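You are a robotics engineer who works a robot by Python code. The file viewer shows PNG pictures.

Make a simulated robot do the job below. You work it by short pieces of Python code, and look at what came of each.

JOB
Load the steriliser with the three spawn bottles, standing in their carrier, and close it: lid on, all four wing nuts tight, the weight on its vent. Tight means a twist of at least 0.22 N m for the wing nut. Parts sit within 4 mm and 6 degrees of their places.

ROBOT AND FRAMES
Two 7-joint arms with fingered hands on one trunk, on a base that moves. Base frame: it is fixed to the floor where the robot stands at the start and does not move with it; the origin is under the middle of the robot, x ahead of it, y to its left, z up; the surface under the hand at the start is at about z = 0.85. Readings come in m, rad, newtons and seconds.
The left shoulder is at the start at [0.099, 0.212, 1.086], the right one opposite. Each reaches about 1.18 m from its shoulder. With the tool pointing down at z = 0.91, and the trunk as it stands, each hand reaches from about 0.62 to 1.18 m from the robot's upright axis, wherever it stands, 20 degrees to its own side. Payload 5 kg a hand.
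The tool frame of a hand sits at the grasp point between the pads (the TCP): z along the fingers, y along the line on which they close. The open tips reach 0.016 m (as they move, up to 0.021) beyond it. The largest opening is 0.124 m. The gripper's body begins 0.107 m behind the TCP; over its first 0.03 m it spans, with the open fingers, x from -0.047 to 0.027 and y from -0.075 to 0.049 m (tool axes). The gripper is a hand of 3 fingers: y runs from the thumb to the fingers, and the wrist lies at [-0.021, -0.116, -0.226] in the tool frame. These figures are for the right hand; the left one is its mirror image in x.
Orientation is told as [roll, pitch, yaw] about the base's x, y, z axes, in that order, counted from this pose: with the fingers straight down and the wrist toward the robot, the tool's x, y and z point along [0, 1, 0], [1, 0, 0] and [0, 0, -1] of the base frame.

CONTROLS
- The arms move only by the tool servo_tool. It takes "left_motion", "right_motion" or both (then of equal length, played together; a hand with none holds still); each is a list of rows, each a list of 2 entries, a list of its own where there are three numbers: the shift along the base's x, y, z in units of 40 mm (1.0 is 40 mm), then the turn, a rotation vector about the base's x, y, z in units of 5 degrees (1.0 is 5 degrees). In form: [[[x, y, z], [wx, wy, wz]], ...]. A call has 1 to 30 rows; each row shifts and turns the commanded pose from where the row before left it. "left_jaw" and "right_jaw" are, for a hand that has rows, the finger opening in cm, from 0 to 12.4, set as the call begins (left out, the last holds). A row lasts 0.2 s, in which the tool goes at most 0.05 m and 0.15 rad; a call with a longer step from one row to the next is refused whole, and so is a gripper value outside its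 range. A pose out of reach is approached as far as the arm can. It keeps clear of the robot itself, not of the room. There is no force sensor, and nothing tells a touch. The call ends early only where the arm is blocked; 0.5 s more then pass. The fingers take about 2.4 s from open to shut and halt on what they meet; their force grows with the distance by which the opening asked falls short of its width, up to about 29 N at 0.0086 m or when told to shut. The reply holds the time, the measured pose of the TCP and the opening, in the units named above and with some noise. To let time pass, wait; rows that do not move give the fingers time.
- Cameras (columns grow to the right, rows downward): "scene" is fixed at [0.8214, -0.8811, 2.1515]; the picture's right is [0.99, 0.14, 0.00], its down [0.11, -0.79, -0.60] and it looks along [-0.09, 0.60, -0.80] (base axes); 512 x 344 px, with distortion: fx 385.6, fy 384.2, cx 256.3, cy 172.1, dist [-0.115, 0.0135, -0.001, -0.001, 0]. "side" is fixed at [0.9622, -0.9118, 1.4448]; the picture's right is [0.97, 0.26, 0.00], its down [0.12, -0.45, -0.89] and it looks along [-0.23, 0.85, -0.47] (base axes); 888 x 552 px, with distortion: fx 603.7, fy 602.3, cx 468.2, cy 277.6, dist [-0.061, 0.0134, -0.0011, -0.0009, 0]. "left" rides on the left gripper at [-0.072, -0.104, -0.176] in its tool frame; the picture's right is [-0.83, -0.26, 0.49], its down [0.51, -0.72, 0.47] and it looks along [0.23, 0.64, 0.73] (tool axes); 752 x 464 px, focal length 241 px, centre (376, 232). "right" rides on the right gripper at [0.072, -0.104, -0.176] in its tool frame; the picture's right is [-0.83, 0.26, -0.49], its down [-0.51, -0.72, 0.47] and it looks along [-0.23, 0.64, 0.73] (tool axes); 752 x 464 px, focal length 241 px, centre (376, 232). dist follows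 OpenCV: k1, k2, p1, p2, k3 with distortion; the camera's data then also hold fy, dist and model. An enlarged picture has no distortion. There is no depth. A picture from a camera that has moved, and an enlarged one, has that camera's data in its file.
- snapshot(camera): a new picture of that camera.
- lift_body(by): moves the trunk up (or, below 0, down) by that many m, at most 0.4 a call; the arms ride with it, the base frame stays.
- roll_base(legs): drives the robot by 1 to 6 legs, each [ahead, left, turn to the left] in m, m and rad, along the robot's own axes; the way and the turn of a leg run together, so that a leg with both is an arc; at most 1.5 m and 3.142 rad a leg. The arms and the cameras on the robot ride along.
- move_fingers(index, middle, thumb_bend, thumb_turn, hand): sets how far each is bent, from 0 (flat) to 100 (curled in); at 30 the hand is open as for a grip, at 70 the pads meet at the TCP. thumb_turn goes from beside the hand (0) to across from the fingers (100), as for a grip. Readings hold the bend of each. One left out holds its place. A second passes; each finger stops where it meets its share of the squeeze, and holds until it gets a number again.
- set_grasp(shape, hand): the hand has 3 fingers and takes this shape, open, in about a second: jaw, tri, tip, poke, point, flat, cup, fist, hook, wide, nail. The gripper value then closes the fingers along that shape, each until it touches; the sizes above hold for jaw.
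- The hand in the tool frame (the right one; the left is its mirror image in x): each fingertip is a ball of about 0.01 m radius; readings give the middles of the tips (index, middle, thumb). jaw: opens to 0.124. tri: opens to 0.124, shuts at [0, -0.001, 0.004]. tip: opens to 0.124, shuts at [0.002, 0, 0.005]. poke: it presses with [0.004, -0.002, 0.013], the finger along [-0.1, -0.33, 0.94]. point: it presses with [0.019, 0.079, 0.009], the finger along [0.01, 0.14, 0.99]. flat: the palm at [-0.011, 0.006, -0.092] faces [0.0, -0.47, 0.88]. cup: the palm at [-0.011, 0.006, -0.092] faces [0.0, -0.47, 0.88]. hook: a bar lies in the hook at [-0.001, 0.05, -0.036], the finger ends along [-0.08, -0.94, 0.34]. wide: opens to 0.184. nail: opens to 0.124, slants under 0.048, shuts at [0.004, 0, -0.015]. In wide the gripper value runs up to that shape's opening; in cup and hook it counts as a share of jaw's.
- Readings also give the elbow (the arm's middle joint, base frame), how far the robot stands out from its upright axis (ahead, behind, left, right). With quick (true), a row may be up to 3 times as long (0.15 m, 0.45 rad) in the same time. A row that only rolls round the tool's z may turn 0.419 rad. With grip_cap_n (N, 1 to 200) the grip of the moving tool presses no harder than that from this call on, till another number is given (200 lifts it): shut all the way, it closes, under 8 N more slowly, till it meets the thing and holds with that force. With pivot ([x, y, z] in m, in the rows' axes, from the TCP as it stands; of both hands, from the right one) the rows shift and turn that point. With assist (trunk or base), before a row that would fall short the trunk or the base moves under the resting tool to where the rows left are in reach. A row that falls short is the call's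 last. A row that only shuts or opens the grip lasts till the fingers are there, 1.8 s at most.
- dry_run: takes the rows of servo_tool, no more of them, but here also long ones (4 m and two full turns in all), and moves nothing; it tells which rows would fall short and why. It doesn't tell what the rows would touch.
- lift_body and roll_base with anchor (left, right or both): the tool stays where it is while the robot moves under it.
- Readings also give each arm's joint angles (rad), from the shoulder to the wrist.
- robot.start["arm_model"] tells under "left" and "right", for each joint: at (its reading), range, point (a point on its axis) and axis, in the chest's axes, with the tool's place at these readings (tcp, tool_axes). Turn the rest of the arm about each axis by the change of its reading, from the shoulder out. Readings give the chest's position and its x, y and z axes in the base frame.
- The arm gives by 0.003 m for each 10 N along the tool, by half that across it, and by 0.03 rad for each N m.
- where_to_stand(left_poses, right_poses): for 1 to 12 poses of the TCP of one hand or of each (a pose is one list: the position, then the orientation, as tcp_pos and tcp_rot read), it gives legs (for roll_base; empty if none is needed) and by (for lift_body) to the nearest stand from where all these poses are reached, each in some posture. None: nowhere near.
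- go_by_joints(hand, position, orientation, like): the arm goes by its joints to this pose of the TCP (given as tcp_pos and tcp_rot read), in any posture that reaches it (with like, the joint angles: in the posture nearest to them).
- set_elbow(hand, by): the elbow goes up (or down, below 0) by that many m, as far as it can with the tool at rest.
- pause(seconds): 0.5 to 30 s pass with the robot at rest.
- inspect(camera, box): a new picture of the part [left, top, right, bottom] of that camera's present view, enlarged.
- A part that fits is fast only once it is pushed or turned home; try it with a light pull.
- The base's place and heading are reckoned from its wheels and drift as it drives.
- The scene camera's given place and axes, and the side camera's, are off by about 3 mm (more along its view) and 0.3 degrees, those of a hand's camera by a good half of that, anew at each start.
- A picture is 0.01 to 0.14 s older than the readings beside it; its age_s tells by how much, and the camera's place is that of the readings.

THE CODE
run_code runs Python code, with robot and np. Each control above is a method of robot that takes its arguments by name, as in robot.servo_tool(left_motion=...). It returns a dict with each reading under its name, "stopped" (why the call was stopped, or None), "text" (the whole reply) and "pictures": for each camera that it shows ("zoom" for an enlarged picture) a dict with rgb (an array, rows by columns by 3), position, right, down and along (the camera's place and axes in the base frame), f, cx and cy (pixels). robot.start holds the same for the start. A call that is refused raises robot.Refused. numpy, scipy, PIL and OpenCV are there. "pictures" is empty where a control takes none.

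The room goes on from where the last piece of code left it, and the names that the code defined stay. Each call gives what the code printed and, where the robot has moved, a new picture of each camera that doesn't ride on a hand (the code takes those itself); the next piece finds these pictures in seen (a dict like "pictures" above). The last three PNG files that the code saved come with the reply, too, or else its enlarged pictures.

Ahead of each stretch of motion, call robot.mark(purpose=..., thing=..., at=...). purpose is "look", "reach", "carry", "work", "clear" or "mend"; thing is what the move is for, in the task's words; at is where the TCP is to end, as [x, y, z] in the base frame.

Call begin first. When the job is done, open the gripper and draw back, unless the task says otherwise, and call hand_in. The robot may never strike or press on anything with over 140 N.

Request:
begin()

```text
The code runs in /workdir/runs/start0.
clock: 0.0
left_tcp_pos: [0.6683, 0.1656, 1.1898]
left_tcp_rot: [0.0, 0.0, -0.002]
left_gripper_width: 0.1235
left_shape: jaw
left_bend: [30.0, 30.0, 30.0, 97.0]
left_fingertips: [[-0.0095, 0.0708, 0.0044], [0.016, 0.0711, 0.0056], [-0.0001, -0.072, 0.0018]]
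left_joint angles: [2.248, 0.738, -0.829, 1.995, 1.274, -2.011, 1.026]
left_elbow: [0.4712, 0.5144, 1.1273]
right_tcp_pos: [0.7113, -0.3363, 1.2514]
right_tcp_rot: [0.0, -0.001, -0.001]
right_gripper_width: 0.1236
right_shape: jaw
right_bend: [30.0, 30.0, 30.0, 97.0]
right_fingertips: [[0.0091, 0.0704, 0.0042], [-0.0161, 0.0723, 0.0053], [0.0, -0.0723, 0.002]]
right_joint angles: [0.271, 2.208, 0.815, 1.742, 1.857, -1.25, 0.635]
right_elbow: [0.2304, -0.5813, 1.3633]
trunk travel left (down, up): [-0.275, 0.288]
robot x, y, heading: [-0.0016, 0.0039, 0.004]
stands out: [0.807, 0.297, 0.608, 0.676]
chest position: [0.0828, -0.0008, 1.0978]
chest axes: [[0.8074, 0.0, -0.59], [0.0, 1.0, 0.0], [0.59, 0.0, 0.8074]]
at 0 s; pictures: scene, side
```

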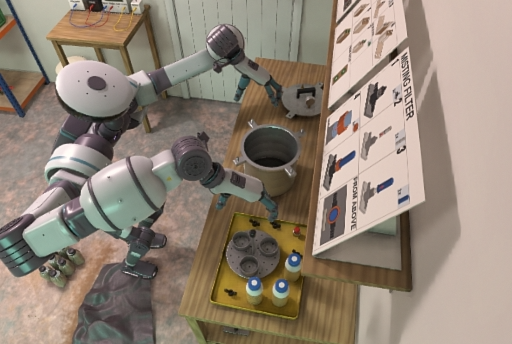

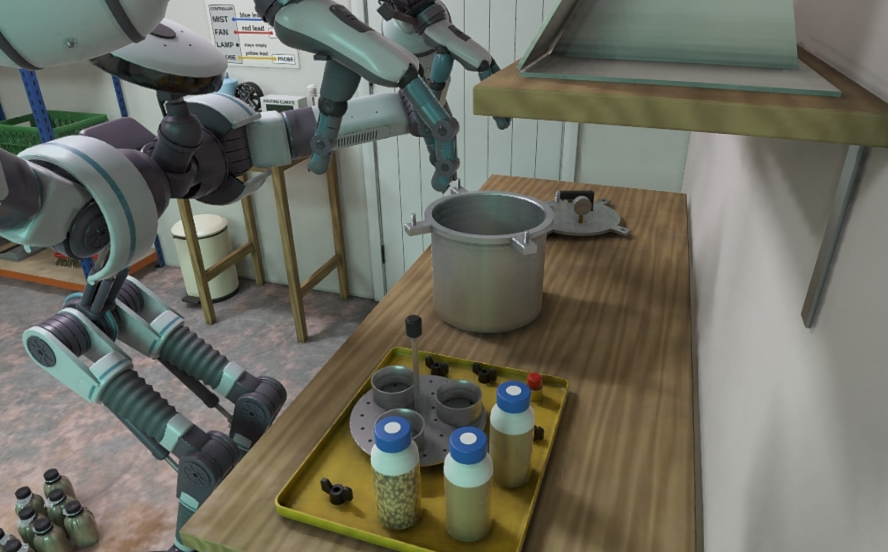

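```python
import json
print(robot.start.keys())
for k,v in robot.start.items():
    if k not in('pictures',): print(k, v)
for k,v in robot.start['pictures'].items():
    print(k,{a:b for a,b in v.items() if a!='rgb'})
r=robot.inspect(camera='side',box=[260,300,600,552])
r2=robot.inspect(camera='side',box=[390,150,650,350])
r3=robot.inspect(camera='scene',box=[200,200,320,325])
```

```text
dict_keys(['stopped', 'text', 'clock', 'left_tcp_pos', 'left_tcp_rot', 'left_gripper_width', 'left_shape', 'left_bend', 'left_fingertips', 'left_joint angles', 'left_elbow', 'right_tcp_pos', 'right_tcp_rot', 'right_gripper_width', 'right_shape', 'right_bend', 'right_fingertips', 'right_joint angles', 'right_elbow', 'trunk travel left (down, up)', 'robot x, y, heading', 'stands out', 'chest position', 'chest axes', 'pictures', 'arm_model'])
stopped None
text clock: 0.0
left_tcp_pos: [0.6683, 0.1656, 1.1898]
left_tcp_rot: [0.0, 0.0, -0.002]
left_gripper_width: 0.1235
left_shape: jaw
left_bend: [30.0, 30.0, 30.0, 97.0]
left_fingertips: [[-0.0095, 0.0708, 0.0044], [0.016, 0.0711, 0.0056], [-0.0001, -0.072, 0.0018]]
left_joint angles: [2.248, 0.738, -0.829, 1.995, 1.274, -2.011, 1.026]
left_elbow: [0.4712, 0.5144, 1.1273]
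right_tcp_pos: [0.7113, -0.3363, 1.2514]
right_tcp_rot: [0.0, -0.001, -0.001]
right_gripper_width: 0.1236
right_shape: jaw
right_bend: [30.0, 30.0, 30.0, 97.0]
right_fingertips: [[0.0091, 0.0704, 0.0042], [-0.0161, 0.0723, 0.0053], [0.0, -0.0723, 0.002]]
right_joint angles: [0.271, 2.208, 0.815, 1.742, 1.857, -1.25, 0.635]
right_elbow: [0.2304, -0.5813, 1.3633]
trunk travel left (down, up): [-0.275, 0.288]
robot x, y, heading: [-0.0016, 0.0039, 0.004]
stands out: [0.807, 0.297, 0.608, 0.676]
chest position: [0.0828, -0.0008, 1.0978]
chest axes: [[0.8074, 0.0, -0.59], [0.0, 1.0, 0.0], [0.59, 0.0, 0.8074]]
clock 0.0
left_tcp_pos [0.6683, 0.1656, 1.1898]
left_tcp_rot [0.0, 0.0, -0.002]
left_gripper_width 0.1235
left_shape jaw
left_bend [30.0, 30.0, 30.0, 97.0]
left_fingertips [[-0.0095, 0.0708, 0.0044], [0.016, 0.0711, 0.0056], [-0.0001, -0.072, 0.0018]]
left_joint angles [2.248, 0.738, -0.829, 1.995, 1.274, -2.011, 1.026]
left_elbow [0.4712, 0.5144, 1.1273]
right_tcp_pos [0.7113, -0.3363, 1.2514]
right_tcp_rot [0.0, -0.001, -0.001]
right_gripper_width 0.1236
right_shape jaw
right_bend [30.0, 30.0, 30.0, 97.0]
right_fingertips [[0.0091, 0.0704, 0.0042], [-0.0161, 0.0723, 0.0053], [0.0, -0.0723, 0.002]]
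right_joint angles [0.271, 2.208, 0.815, 1.742, 1.857, -1.25, 0.635]
right_elbow [0.2304, -0.5813, 1.3633]
trunk travel left (down, up) [-0.275, 0.288]
robot x, y, heading [-0.0016, 0.0039, 0.004]
stands out [0.807, 0.297, 0.608, 0.676]
chest position [0.0828, -0.0008, 1.0978]
chest axes [[0.8074, 0.0, -0.59], [0.0, 1.0, 0.0], [0.59, 0.0, 0.8074]]
arm_model {'left': {'at': [2.24868, 0.73862, -0.82868, 1.99509, 1.27339, -2.0101, 1.02538], 'range': [[-1.15192, 2.96706], [-0.40143, 2.56563], [-2.56563, 2.56563], [0.03491, 2.51327], [-2.86234, 2.86234], [-2.00713, 2.00713], [-3.00197, 3.00197]], 'point': [[0.02, 0.1279, 0.0], [0.02, 0.2117, 0.0], [0.1026, 0.3084, 0.0665], [0.2942, 0.5143, 0.2519], [0.2742, 0.4189, 0.3604], [0.1928, 0.1865, 0.5323], [0.2454, 0.1865, 0.5163]], 'axis': [[0.0, -1.0, 0.0], [-0.6271, 0.0, 0.7789], [-0.5759, -0.6733, -0.4637], [0.8167, -0.4997, -0.2888], [0.271, 0.7738, -0.5725], [-0.2478, -0.5187, -0.8183], [-0.9571, 0.0, 0.2898]], 'slides': [False, False, False, False, False, False, False], 'tcp': [0.4193, 0.1652, 0.4185], 'tool_axes': [[0.0, 1.0, 0.0001], [0.8074, 0.0, 0.5899], [0.5899, 0.0, -0.8074]]}, 'right': {'at': [0.27122, 2.20732, 0.81472, 1.74166, 1.85773, -1.24896, 0.6353], 'range': [[-1.15192, 2.96706], [-0.40143, 2.56563], [-2.56563, 2.56563], [0.03491, 2.51327], [-2.86234, 2.86234], [-2.00713, 2.00713], [-3.00197, 3.00197]], 'point': [[0.02, -0.128, 0.0], [0.02, -0.2117, 0.0], [-0.0029, -0.3271, 0.0822], [-0.0381, -0.5809, 0.3008], [0.0334, -0.5272, 0.416], [0.1907, -0.3581, 0.6079], [0.2434, -0.3581, 0.592]], 'axis': [[0.0, -1.0, 0.0], [-0.9635, 0.0, -0.2679], [-0.1592, -0.8041, 0.5727], [-0.8488, 0.4078, 0.3366], [0.5239, 0.563, 0.6392], [0.1719, -0.8049, 0.568], [0.9571, 0.0, -0.2897]], 'slides': [False, False, False, False, False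, False, False], 'tcp': [0.4173, -0.3368, 0.4942], 'tool_axes': [[0.0, 1.0, 0.0], [0.8073, 0.0, 0.5901], [0.5901, 0.0, -0.8073]]}}
scene {'position': array([ 0.8214, -0.8811,  2.1515]), 'right': array([0.9899, 0.1417, 0.    ]), 'down': array([ 0.1129, -0.7889, -0.6041]), 'along': array([-0.0856,  0.598 , -0.7969]), 'f': 385.6, 'cx': 256.3, 'cy': 172.1, 'fy': 384.2, 'dist': array([-0.115 ,  0.0135, -0.001 , -0.001 ,  0.    ]), 'model': 'radial', 'age_s': 0.077}
right {'position': array([ 0.6068, -0.2649,  1.427 ]), 'right': array([ 0.2627, -0.8299,  0.4921]), 'down': array([-0.7216, -0.5076, -0.4707]), 'along': array([ 0.6405, -0.2314, -0.7323]), 'f': 241.2, 'cx': 376.0, 'cy': 232.0, 'age_s': 0.081}
left {'position': array([0.5636, 0.0931, 1.3642]), 'right': array([-0.2619, -0.8302, -0.4921]), 'down': array([-0.7226,  0.5066, -0.4703]), 'along': array([ 0.6398,  0.2324, -0.7326]), 'f': 241.2, 'cx': 376.0, 'cy': 232.0, 'age_s': 0.085}
side {'position': array([ 0.9622, -0.9118,  1.4448]), 'right': array([0.966 , 0.2587, 0.    ]), 'down': array([ 0.1204, -0.4498, -0.885 ]), 'along': array([-0.2289,  0.8548, -0.4657]), 'f': 603.7, 'cx': 468.2, 'cy': 277.6, 'fy': 602.3, 'dist': array([-0.061 ,  0.0134, -0.0011, -0.0009,  0.    ]), 'model': 'radial', 'age_s': 0.09}
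at 0 s; pictures: 002_zoom.png, 003_zoom.png, 004_zoom.png
```

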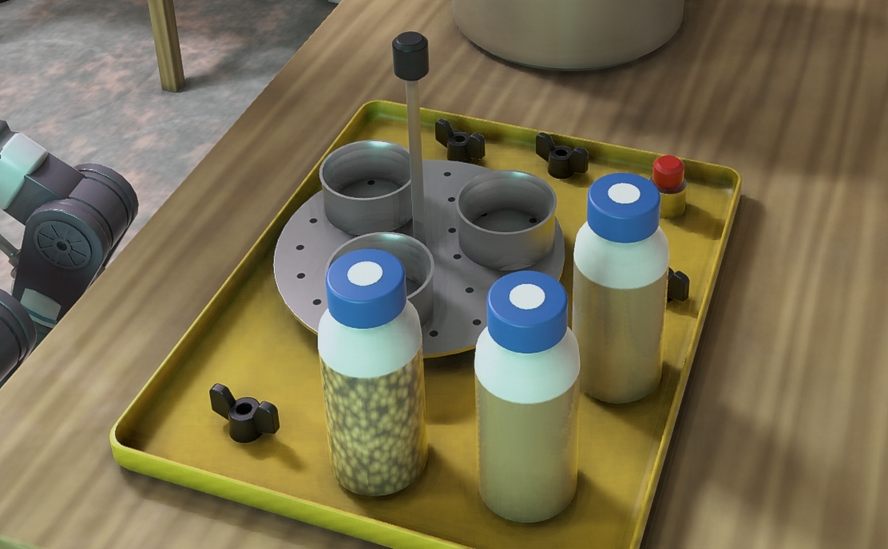

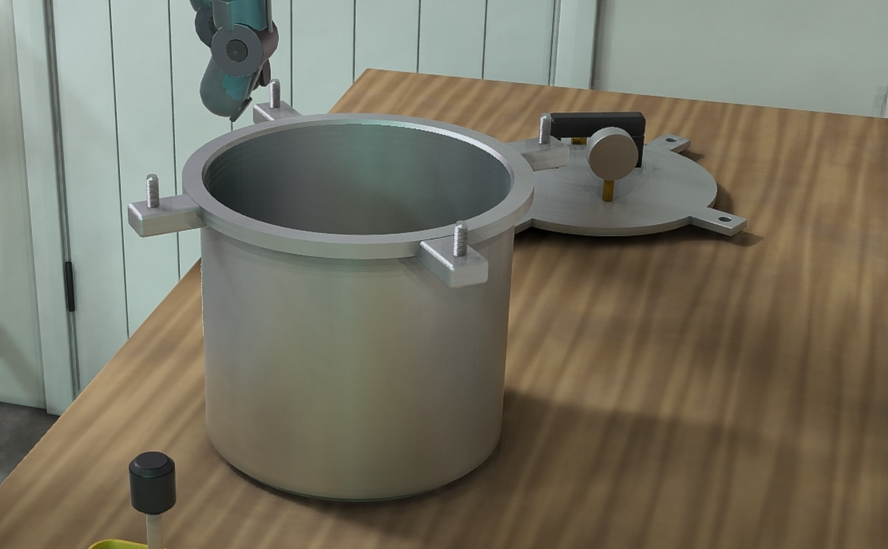

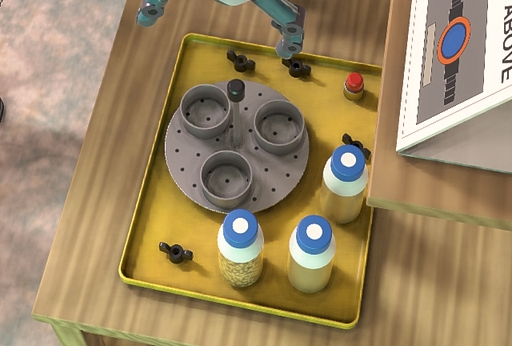

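```python
from PIL import Image
import cv2, os
print(os.getcwd(), os.listdir('.'))
def save(p,name,scale=1):
    im=Image.fromarray(np.asarray(p['rgb']).astype(np.uint8))
    if scale!=1: im=im.resize((int(im.width*scale),int(im.height*scale)),Image.LANCZOS)
    im.save(name)
L0=robot.snapshot(camera='left')['pictures']['left']
R0=robot.snapshot(camera='right')['pictures']['right']
save(L0,'L0.png',1.5); save(R0,'R0.png',1.5)
Z={}
Z['s_tray']=r['pictures']['zoom'];Z['s_pot']=r2['pictures']['zoom'];Z['c_tray']=r3['pictures']['zoom']
for k,v in Z.items(): print(k,{a:b for a,b in v.items() if a!='rgb'},v['rgb'].shape)
r4=robot.inspect(camera='scene',box=[225,70,335,200]); Z['c_pot']=r4['pictures']['zoom']
save(Z['c_pot'],'c_pot.png',2)
```

```text
/workdir/runs/start0 ['now.json', '.link', '.new', '.mark', '.shown', 'printed.txt', 'pics']
s_tray {'position': array([ 0.9622, -0.9118,  1.4448]), 'right': array([0.966 , 0.2587, 0.    ]), 'down': array([ 0.1204, -0.4498, -0.885 ]), 'along': array([-0.2289,  0.8548, -0.4657]), 'f': 1283.9, 'cx': 526.8, 'cy': -47.9, 'age_s': 0.09} (549, 888, 3)
s_pot {'position': array([ 0.9622, -0.9118,  1.4448]), 'right': array([0.966 , 0.2587, 0.    ]), 'down': array([ 0.1204, -0.4498, -0.885 ]), 'along': array([-0.2289,  0.8548, -0.4657]), 'f': 1641.5, 'cx': 301.1, 'cy': 350.4, 'age_s': 0.09} (549, 888, 3)
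c_tray {'position': array([ 0.8214, -0.8811,  2.1515]), 'right': array([0.9899, 0.1417, 0.    ]), 'down': array([ 0.1129, -0.7889, -0.6041]), 'along': array([-0.0856,  0.598 , -0.7969]), 'f': 1032.3, 'cx': 245.4, 'cy': -75.1, 'age_s': 0.077} (346, 512, 3)
at 0 s; pictures: L0.png, R0.png, c_pot.png
```

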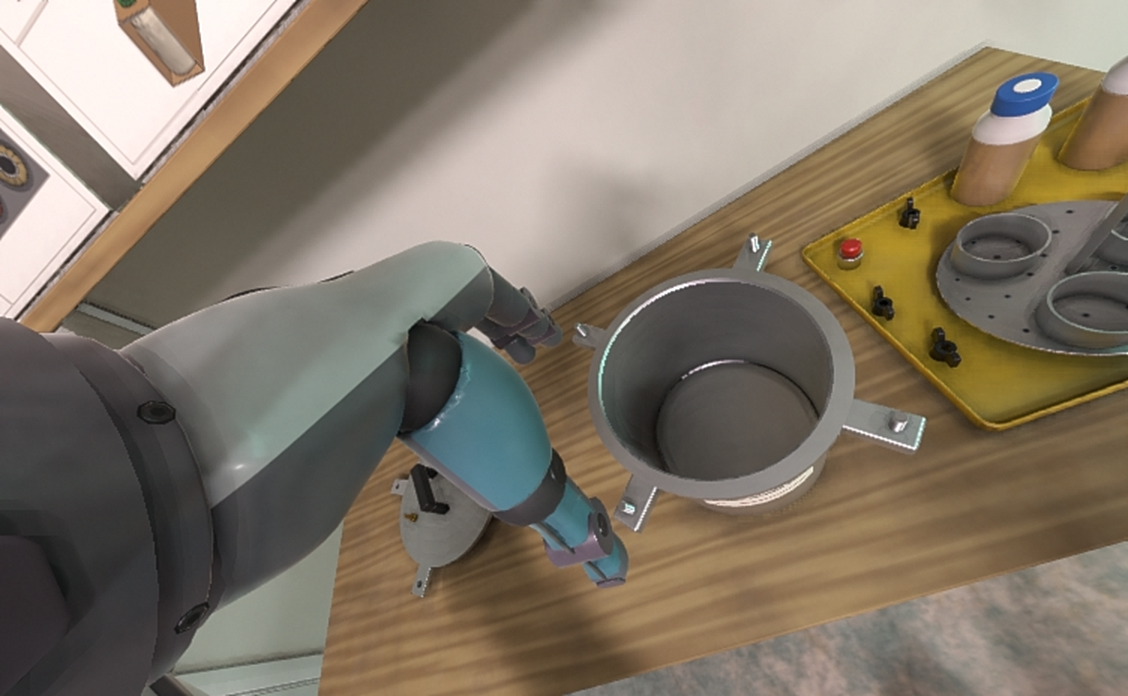

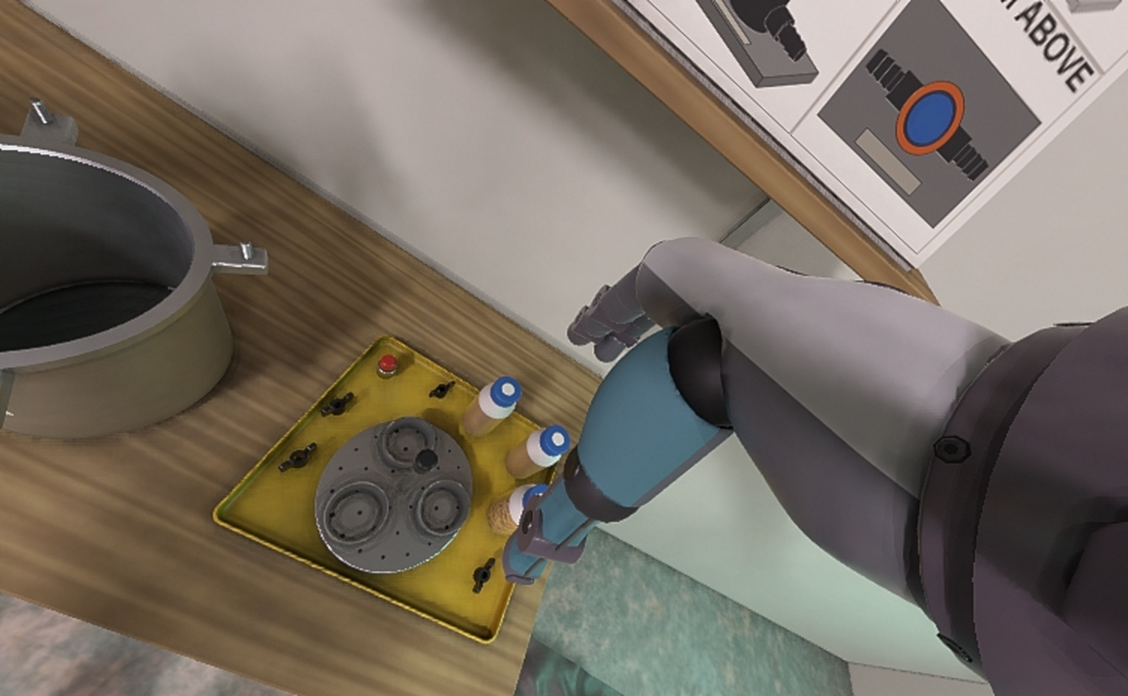

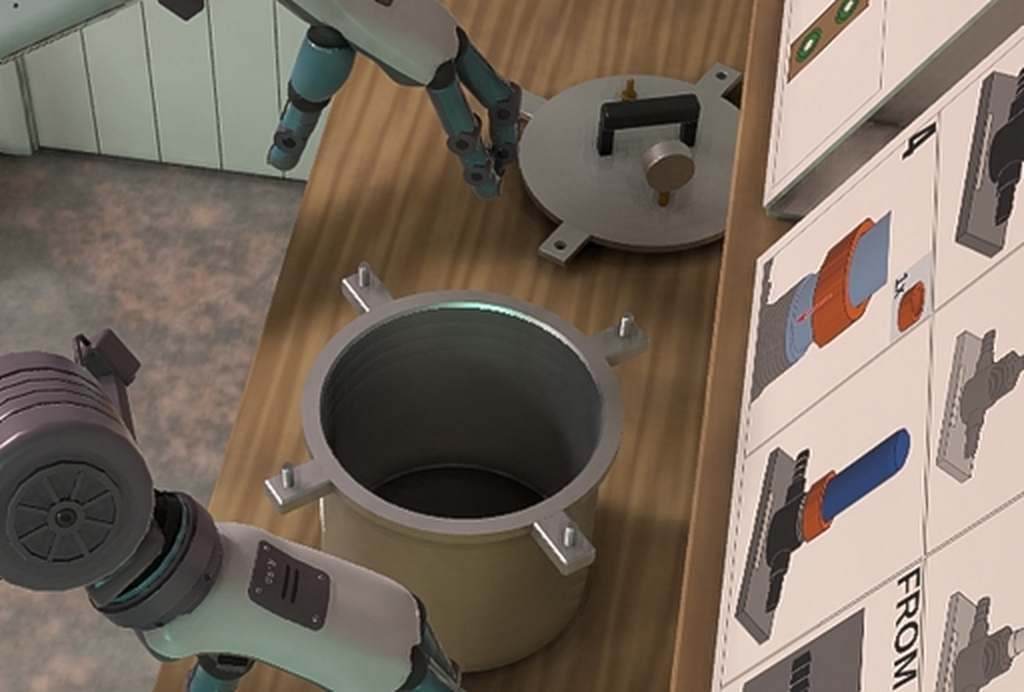

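```python
from scipy.spatial.transform import Rotation as Rot
from scipy.optimize import least_squares
np.set_printoptions(precision=4,suppress=True,linewidth=160)
def ray(p,u,v):
    fy=p.get('fy',p['f'])
    if 'dist' in p and p['dist'] is not None:
        K=np.array([[p['f'],0,p['cx']],[0,fy,p['cy']],[0,0,1.]])
        x,y=cv2.undistortPoints(np.array([[[u,v]]],float),K,np.array(p['dist'],float))[0,0]
    else:
        x,y=(u-p['cx'])/p['f'],(v-p['cy'])/fy
    d=np.array(p['along'])+x*np.array(p['right'])+y*np.array(p['down'])
    return np.array(p['position'],float),d/np.linalg.norm(d)
def proj(p,X):
    X=np.atleast_2d(X)-np.array(p['position'])
    z=X@np.array(p['along']);x=X@np.array(p['right'])/z;y=X@np.array(p['down'])/z
    if 'dist' in p and p['dist'] is not None:
        k1,k2,p1,p2,k3=p['dist'];r2=x*x+y*y;c=1+k1*r2+k2*r2**2+k3*r2**3
        x,y=x*c+2*p1*x*y+p2*(r2+2*x*x), y*c+p1*(r2+2*y*y)+2*p2*x*y
    return np.stack([p['cx']+p['f']*x,p['cy']+p.get('fy',p['f'])*y],-1)
def onz(p,u,v,z):
    o,d=ray(p,u,v);return o+d*(z-o[2])/d[2]
def tri(*obs):
    A=np.zeros((3,3));b=np.zeros(3);rs=[]
    for p,u,v in obs:
        o,d=ray(p,u,v);M=np.eye(3)-np.outer(d,d);A+=M;b+=M@o;rs.append((o,M))
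    X=np.linalg.solve(A,b)
    return X,np.array([np.linalg.norm(M@(X-o)) for o,M in rs])
def zoom(cam,box,name=None,scale=1):
    p=robot.inspect(camera=cam,box=[int(b) for b in box])['pictures']['zoom']
    if name: Z[name]=p; save(p,name+'.png',scale)
    return p
zoom('side',[395,165,565,265],'s_rim')
zoom('side',[530,170,650,245],'s_lid')
zoom('scene',[228,115,312,180],'c_rim',2)
for k in ['s_rim','s_lid','c_rim']: print(Z[k]['rgb'].shape,Z[k]['f'])
```

```text
(549, 888, 3) 3144.0
(549, 888, 3) 4370.4
(346, 512, 3) 2032.9
at 0 s; pictures: s_rim.png, s_lid.png, c_rim.png
```

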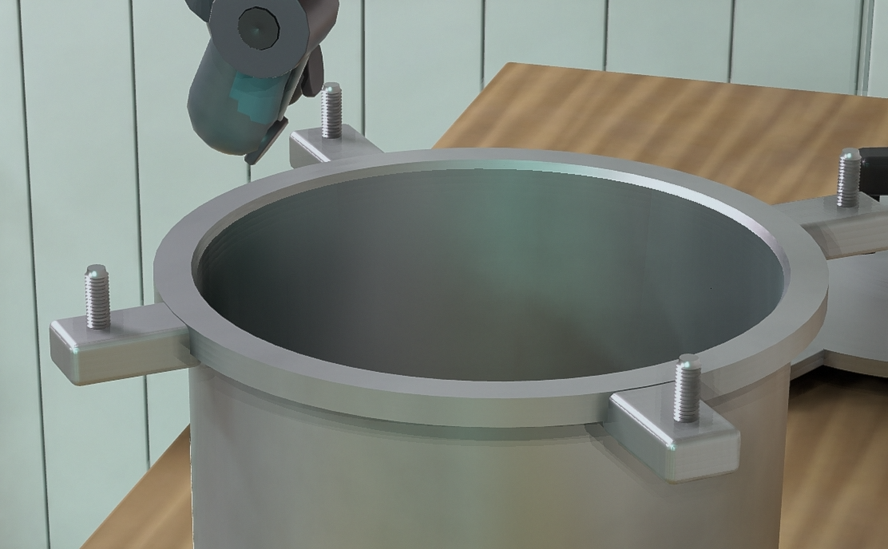

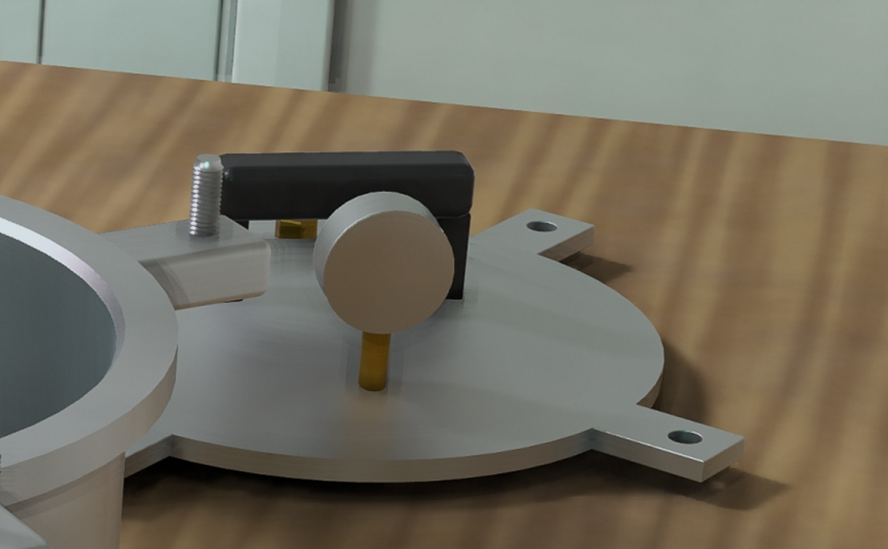

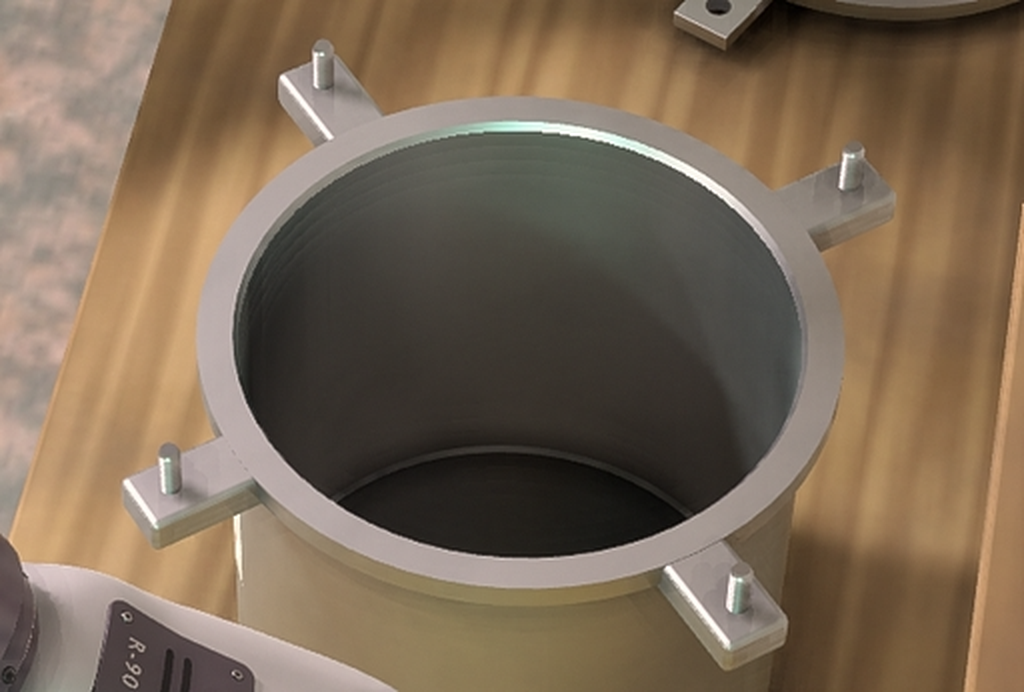

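```python
def S(name,u,v,s=1): 
    p=Z[name] if isinstance(name,str) else name
    return (p,(u+.5)/s-.5,(v+.5)/s-.5)
studs={}
for n,(a,b,c,d) in {'NL':((331,86),(322,44),(331,135),(323,85)),'NR':((96,268),(168,448),(98,325),(171,489)),'FR':((688,358),(741,568),(686,418),(737,608)),'FL':((850,152),(854,147),(847,204),(849,186))}.items():
    t=tri(S('s_rim',*a),S('c_rim',*b,2)); bb=tri(S('s_rim',*c),S('c_rim',*d,2))
    print(n,t,bb); studs[n]=t[0]
C=np.mean(list(studs.values()),0);print(C)
for n,v in studs.items(): print(n,np.linalg.norm((v-C)[:2]),np.degrees(np.arctan2(*(v-C)[[1,0]])))
zoom('side',[340,305,500,475],'s_car')
zoom('scene',[220,215,285,285],'c_car',2)
zoom('scene',[240,240,310,312],'c_bot',2)
```

```text
NL (array([0.6479, 0.1962, 1.0616]), array([0.0024, 0.0024])) (array([0.6486, 0.193 , 1.0432]), array([0.0024, 0.0024]))
NR (array([ 0.6249, -0.0064,  1.0628]), array([0.0019, 0.0019])) (array([ 0.6257, -0.0093,  1.0439]), array([0.0019, 0.0019]))
FR (array([ 0.8255, -0.0308,  1.0632]), array([0.0021, 0.0021])) (array([ 0.8259, -0.0333,  1.0442]), array([0.0019, 0.0019]))
FL (array([0.8491, 0.1709, 1.0623]), array([0.0026, 0.0026])) (array([0.8494, 0.1695, 1.043 ]), array([0.0024, 0.0024]))
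[0.7368 0.0825 1.0625]
NL 0.1443790807441182 128.0292506453975
NR 0.14296989630974125 -141.56510343580618
FR 0.14384672644579663 -51.96208346302686
FL 0.14294536198202282 38.221582687075546
at 0 s; pictures: s_car.png, c_car.png, c_bot.png
```

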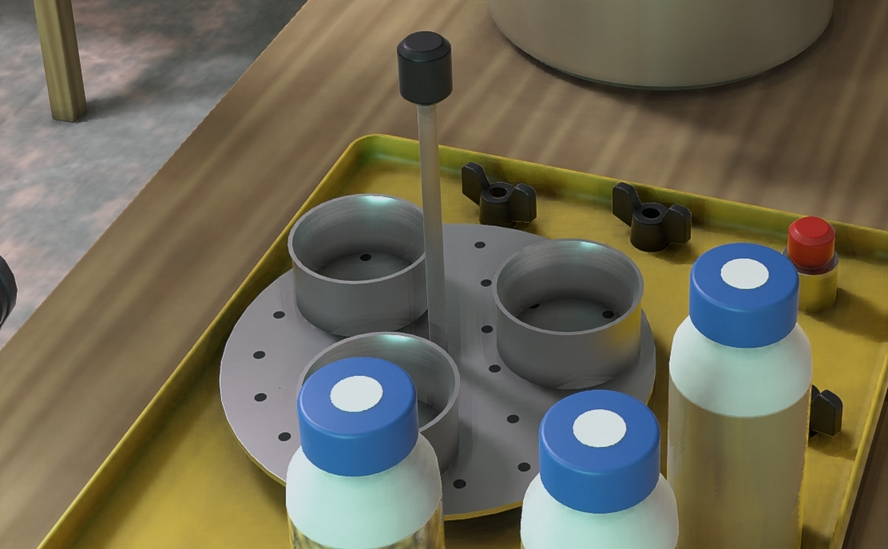

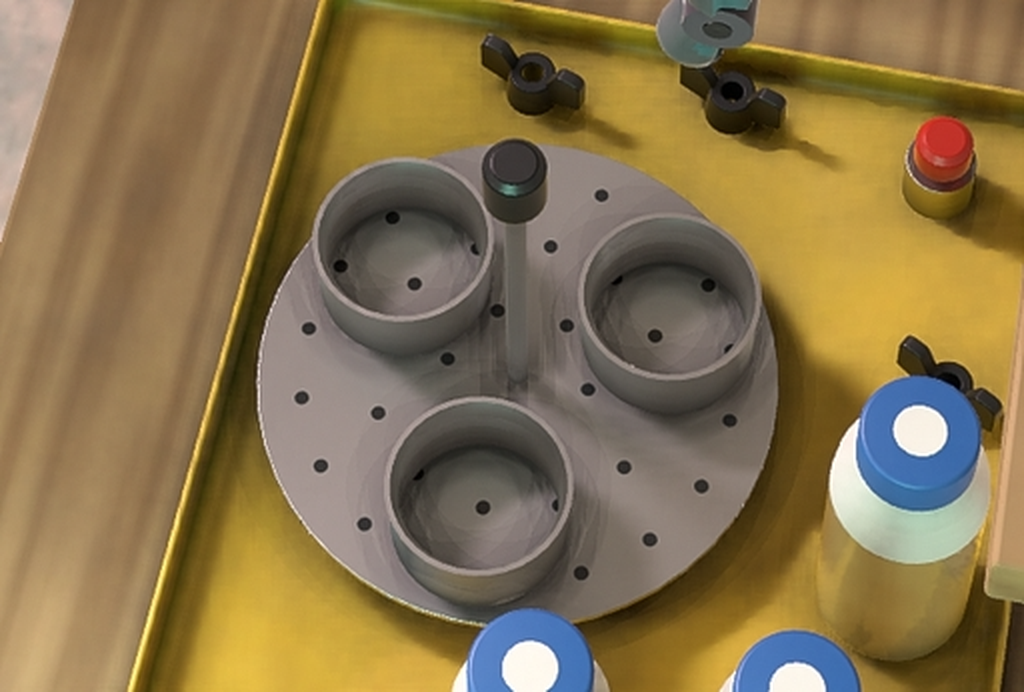

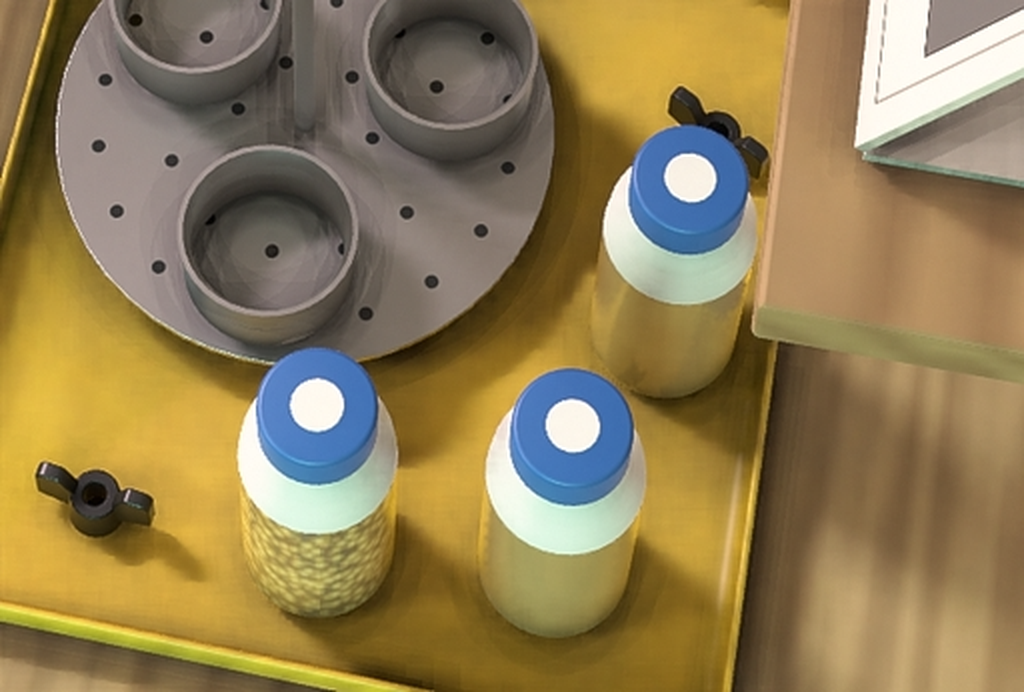

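```python
zoom('right',[190,215,390,400],'r_tray')
zoom('left',[370,140,630,370],'l_pot')
zoom('left',[240,290,350,410],'l_lid')
for k in ['r_tray','l_pot','l_lid']: print(Z[k]['rgb'].shape,{a:b for a,b in Z[k].items() if a!='rgb'})
```

```text
(464, 752, 3) {'position': array([ 0.6068, -0.2649,  1.427 ]), 'right': array([ 0.2627, -0.8299,  0.4921]), 'down': array([-0.7216, -0.5076, -0.4707]), 'along': array([ 0.6405, -0.2314, -0.7323]), 'f': 605.0, 'cx': 591.7, 'cy': 42.6, 'age_s': 0.081}
(464, 752, 3) {'position': array([0.5636, 0.0931, 1.3642]), 'right': array([-0.2619, -0.8302, -0.4921]), 'down': array([-0.7226,  0.5066, -0.4703]), 'along': array([ 0.6398,  0.2324, -0.7326]), 'f': 486.7, 'cx': 125.8, 'cy': 185.6, 'age_s': 0.085}
(464, 752, 3) {'position': array([0.5636, 0.0931, 1.3642]), 'right': array([-0.2619, -0.8302, -0.4921]), 'down': array([-0.7226,  0.5066, -0.4703]), 'along': array([ 0.6398,  0.2324, -0.7326]), 'f': 932.8, 'cx': 689.2, 'cy': -224.3, 'age_s': 0.085}
at 0 s; pictures: r_tray.png, l_pot.png, l_lid.png
```

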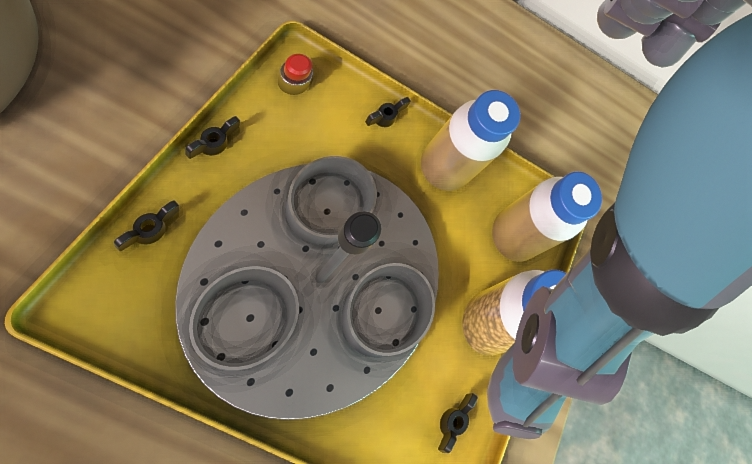

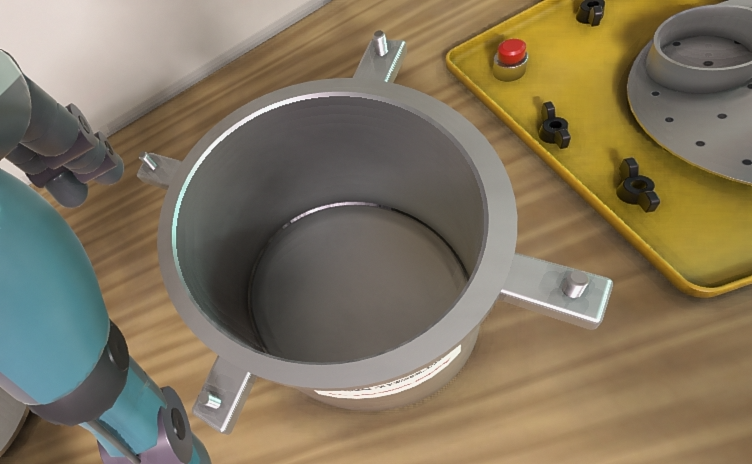

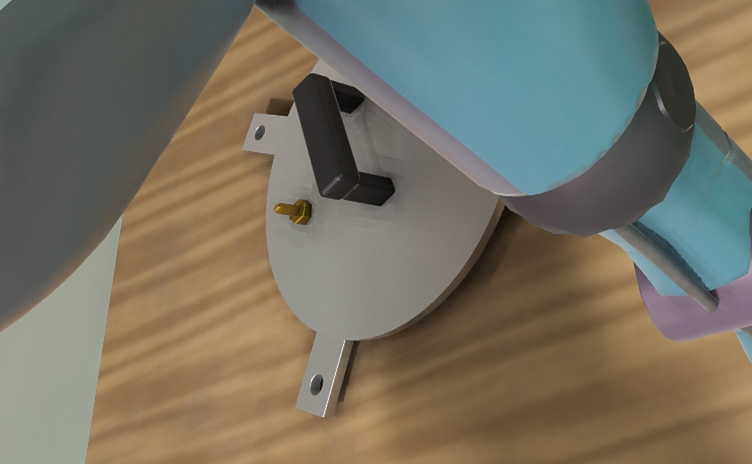

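```python
zoom('right',[200,270,325,390],'r_car')
zoom('right',[240,215,390,330],'r_bot')
zoom('left',[530,30,752,270],'l_tray')
```

```text
at 0 s; pictures: r_car.png, r_bot.png, l_tray.png
```

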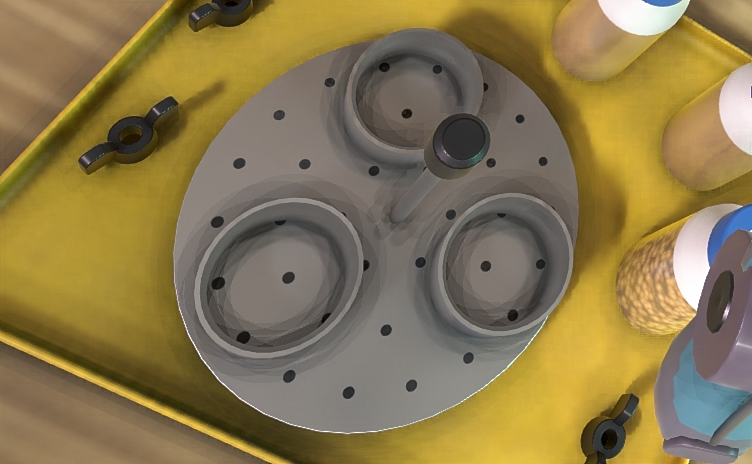

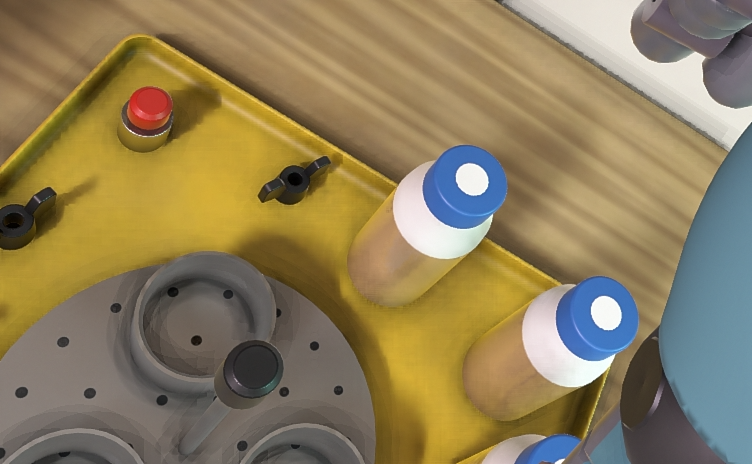

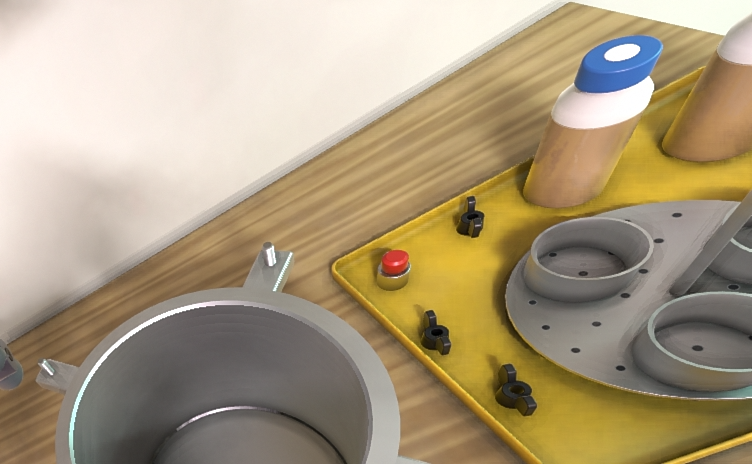

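```python
from scipy import ndimage as ndi
def blob(p,u,v,r=8,dark=True):
    g=np.asarray(p['rgb']).astype(float)
    g=g.mean(2) if dark else -g.min(2)
    for it in range(2):
        x0,y0=int(round(u)),int(round(v))
        if x0-r<0 or y0-r<0 or x0+r>=g.shape[1] or y0+r>=g.shape[0]: return None
        w=g[y0-r:y0+r+1,x0-r:x0+r+1]
        bg=np.median(np.r_[w[0],w[-1],w[:,0],w[:,-1]])
        cw=w[r-r//2:r+r//2+1,r-r//2:r+r//2+1]
        mn=cw.min(); m=w<(bg+mn)/2
        lab,n=ndi.label(m)
        if n==0: return None
        iy,ix=np.unravel_index(cw.argmin(),cw.shape); l=lab[iy+r-r//2,ix+r-r//2]
        if l==0: return None
        mm=ndi.binary_dilation(lab==l); ww=np.clip((bg-w)/(bg-mn),0,0.85)*mm
        yy,xx=np.mgrid[:2*r+1,:2*r+1]
        u=x0-r+(ww*xx).sum()/ww.sum(); v=y0-r+(ww*yy).sum()/ww.sum()
    return u,v
CAMOF={'s':'side','c':'scene','l':'left','r':'right'}
OBS=[]
def add(pt,name,u,v,s=1,ref=None,r=8,sig=1.0):
    p,u,v=S(name,u,v,s)
    if ref:
        b=blob(p,u,v,r,ref=='d')
        if b is None: print('fail',pt,name);return
        if np.hypot(b[0]-u,b[1]-v)>4: print('far',pt,name,b,u,v)
        u,v=b; sig=0.4
    OBS.append((pt,name,u,v,sig))
# carrier holes
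H={'h1':[('c_car',601,195),('s_car',480,245),('r_car',279,115),('l_tray',546,327)],
'h2':[('c_car',550,246),('s_car',486,283),('r_car',304,164),('l_tray',597,324)],
'h3':[('c_car',566,325),('s_car',487,329),('r_car',374,171),('l_tray',625,295)],
'h4':[('c_car',588,389),('s_car',494,368),('l_tray',643,269)],
'h5':[('c_car',624,467),('s_car',513,419),('r_car',491,162),('l_tray',659,241)],
'h6':[('c_car',650,539),('s_car',524,467),('r_car',543,161),('l_tray',677,215)],
'h7':[('c_car',308,328),('s_car',279,315),('r_car',289,376)],
'h8':[('c_car',301,397),('s_car',259,355),('r_car',348,392)],
'h9':[('c_car',320,466),('s_car',260,397),('r_car',411,385)],
'h10':[('c_car',364,524),('s_car',285,436),('r_car',468,357)],
'h11':[('c_car',414,284),('r_car',288,278),('l_tray',697,348)],
'h12':[('c_car',483,507),('r_car',486,266)],
'h13':[('c_car',655,336),('r_car',407,114),('l_tray',583,273)],
}
for k,l in H.items():
    for n,u,v in l: add(k,n,u,v,2 if n[0]=='c' else 1,'d',r=7 if n[0] in'cl' else 10)
def show_tri():
    for k in dict.fromkeys(o[0] for o in OBS):
        X,e=tri(*[(Z[n],u,v) for pt,n,u,v,s in OBS if pt==k]); print(k,X,e*1000)
add('B1','c_bot',317,404,2,'b',r=18);add('B1','s_car',356,394,1,'b',r=34)
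add('B2','c_bot',573,425,2,'b',r=18);add('B2','s_car',599,427,1,'b',r=34);add('B2','r_bot',606,313,1,'b',r=22)
add('B3','c_bot',691,177,2,'b',r=18);add('B3','s_car',744,274,1,'b',r=32);add('B3','r_bot',472,179,1,'b',r=22);add('B3','l_tray',622,51,1,'b',r=22)
show_tri()
```

```text
h1 [ 0.7371 -0.2154  0.8826] [ 8.8924 19.0778  5.8161  6.9771]
h2 [ 0.7281 -0.2376  0.876 ] [2.3917 0.8926 1.8248 1.5416]
h3 [ 0.7386 -0.2689  0.8761] [2.2295 0.8937 1.7514 1.504 ]
h4 [ 0.7497 -0.2921  0.8756] [1.965  0.9212 1.0796]
h5 [ 0.7671 -0.3212  0.8761] [1.9878 0.8443 1.6207 1.5474]
h6 [ 0.7799 -0.3472  0.8762] [1.8543 0.8205 1.5242 1.5721]
h7 [ 0.6447 -0.2847  0.878 ] [1.9815 1.3543 0.7754]
h8 [ 0.6472 -0.3123  0.8781] [1.8439 1.2946 0.6946]
h9 [ 0.6589 -0.3374  0.878 ] [1.6858 1.2306 0.5943]
h10 [ 0.6784 -0.3569  0.8781] [1.5597 1.1942 0.5034]
h11 [ 0.68   -0.2601  0.8765] [1.9463 1.9759 1.8112]
h12 [ 0.7196 -0.3444  0.8803] [0.7781 0.7781]
h13 [ 0.772  -0.2681  0.8759] [1.9947 1.7198 1.783 ]
B1 [ 0.7515 -0.4432  0.992 ] [1.0346 1.0346]
B2 [ 0.8368 -0.4389  0.9932] [1.2567 1.2229 0.1491]
B3 [ 0.8677 -0.3449  0.9918] [1.9686 1.1844 1.1974 1.3032]
at 0 s; pictures: none, as the robot has not moved
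```

```python
OBS=[o for o in OBS if not(o[0]=='h1' and o[1]=='s_car')]
FULL={'scene':robot.start['pictures']['scene'],'side':robot.start['pictures']['side'],'left':L0,'right':R0}
def zoom_at(cam,X,name,factor=6,full=None):
    p=full or FULL[cam]; h,w=p['rgb'].shape[:2]
    u,v=proj(p,X)[0]; hw,hh=w/factor/2,h/factor/2
    u=np.clip(u,hw,w-hw);v=np.clip(v,hh,h-hh)
    q=robot.inspect(camera=cam,box=[int(u-hw),int(v-hh),int(u+hw),int(v+hh)])['pictures']['zoom']
    Z[name]=q; return q
def crop(p,u,v,r=30,s=5):
    x0,y0=int(round(u))-r,int(round(v))-r
    im=Image.fromarray(np.asarray(p['rgb']).astype(np.uint8)).crop((x0,y0,x0+2*r,y0+2*r)).resize((2*r*s,2*r*s),Image.BICUBIC)
    return np.array(im),(x0,y0,s)
TILES={}
def montage(items,fn,cols=4,r=30,s=4):
    # items: (label,picname,X)
    tiles=[];TILES.clear()
    for i,(lab,n,X) in enumerate(items):
        u,v=proj(Z[n],X)[0]; t,g=crop(Z[n],u,v,r,s)
        cv2.putText(t,lab,(3,14),0,0.5,(255,0,0),1)
        tiles.append(t);TILES[i]=(lab,n,g,(i%cols)*2*r*s,(i//cols)*2*r*s,2*r*s)
    while len(tiles)%cols: tiles.append(np.zeros_like(tiles[0]))
    Image.fromarray(np.vstack([np.hstack(tiles[i:i+cols]) for i in range(0,len(tiles),cols)])).save(fn)
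def frommont(U,V):
    for i,(lab,n,(x0,y0,s),ox,oy,w) in TILES.items():
        if ox<=U<ox+w and oy<=V<oy+w: return lab,n,x0+(U-ox+.5)/s-.5,y0+(V-oy+.5)/s-.5
items=[]
for k,X in studs.items():
    for cam in ['side','scene','left','right']:
        if cam=='right' and k not in('FR','FL'): continue
        n={'side':'s','scene':'c','left':'l','right':'r'}[cam]+'_st'+k
        zoom_at(cam,X,n); items.append((k+' '+cam,n,X))
montage(items,'m.png',cols=4,r=30,s=4)
```

```text
at 0 s; pictures: m.png
```

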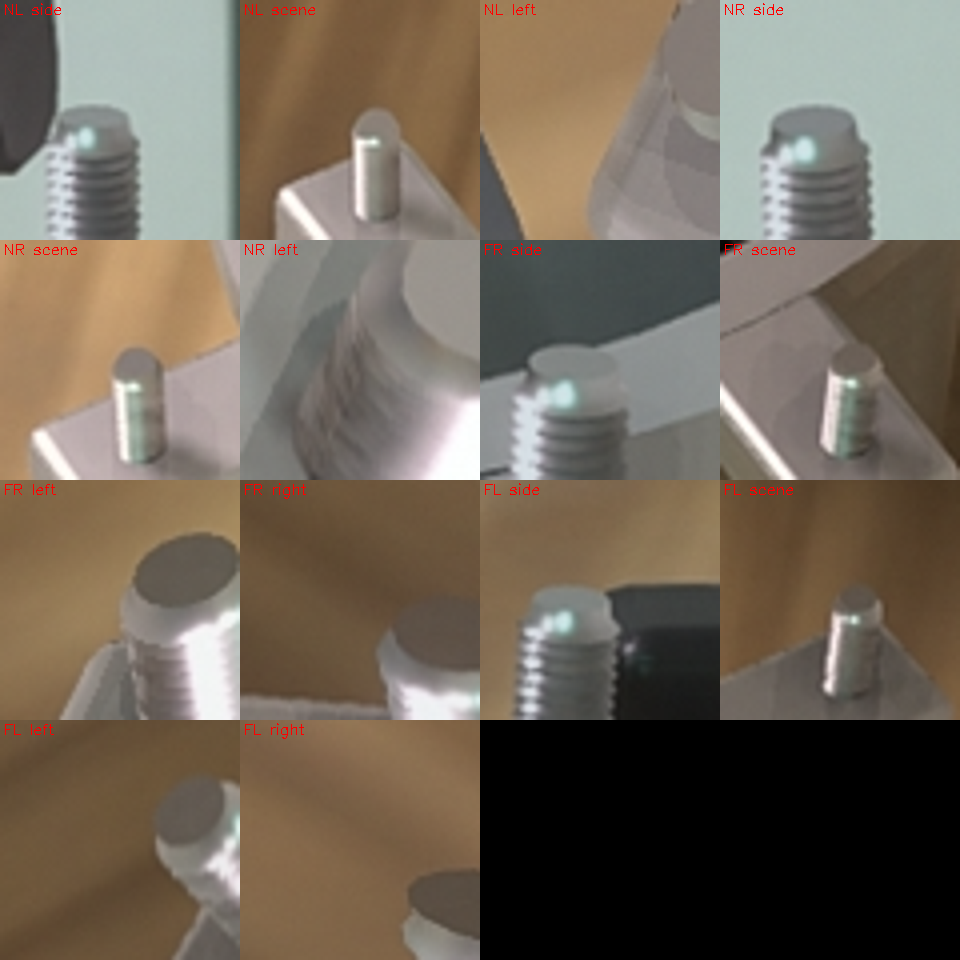

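```python
def addm(U,V,pt=None,sig=0.6):
    lab,n,u,v=frommont(U,V); OBS.append((pt or lab.split()[0],n,u,v,sig))
for U,V in [(95,117),(378,124),(814,122),(138,363),(574,362),(855,361),(187,570),(571,598),(858,600),(191,808)]: addm(U,V)
items=[('NL l','l_stNL',studs['NL']),('NR l','l_stNR',studs['NR']),('FR r','r_stFR',studs['FR']),('FL r','r_stFL',studs['FL'])]
montage(items,'m.png',cols=2,r=70,s=3)
```

```text
at 0 s; pictures: m.png
```

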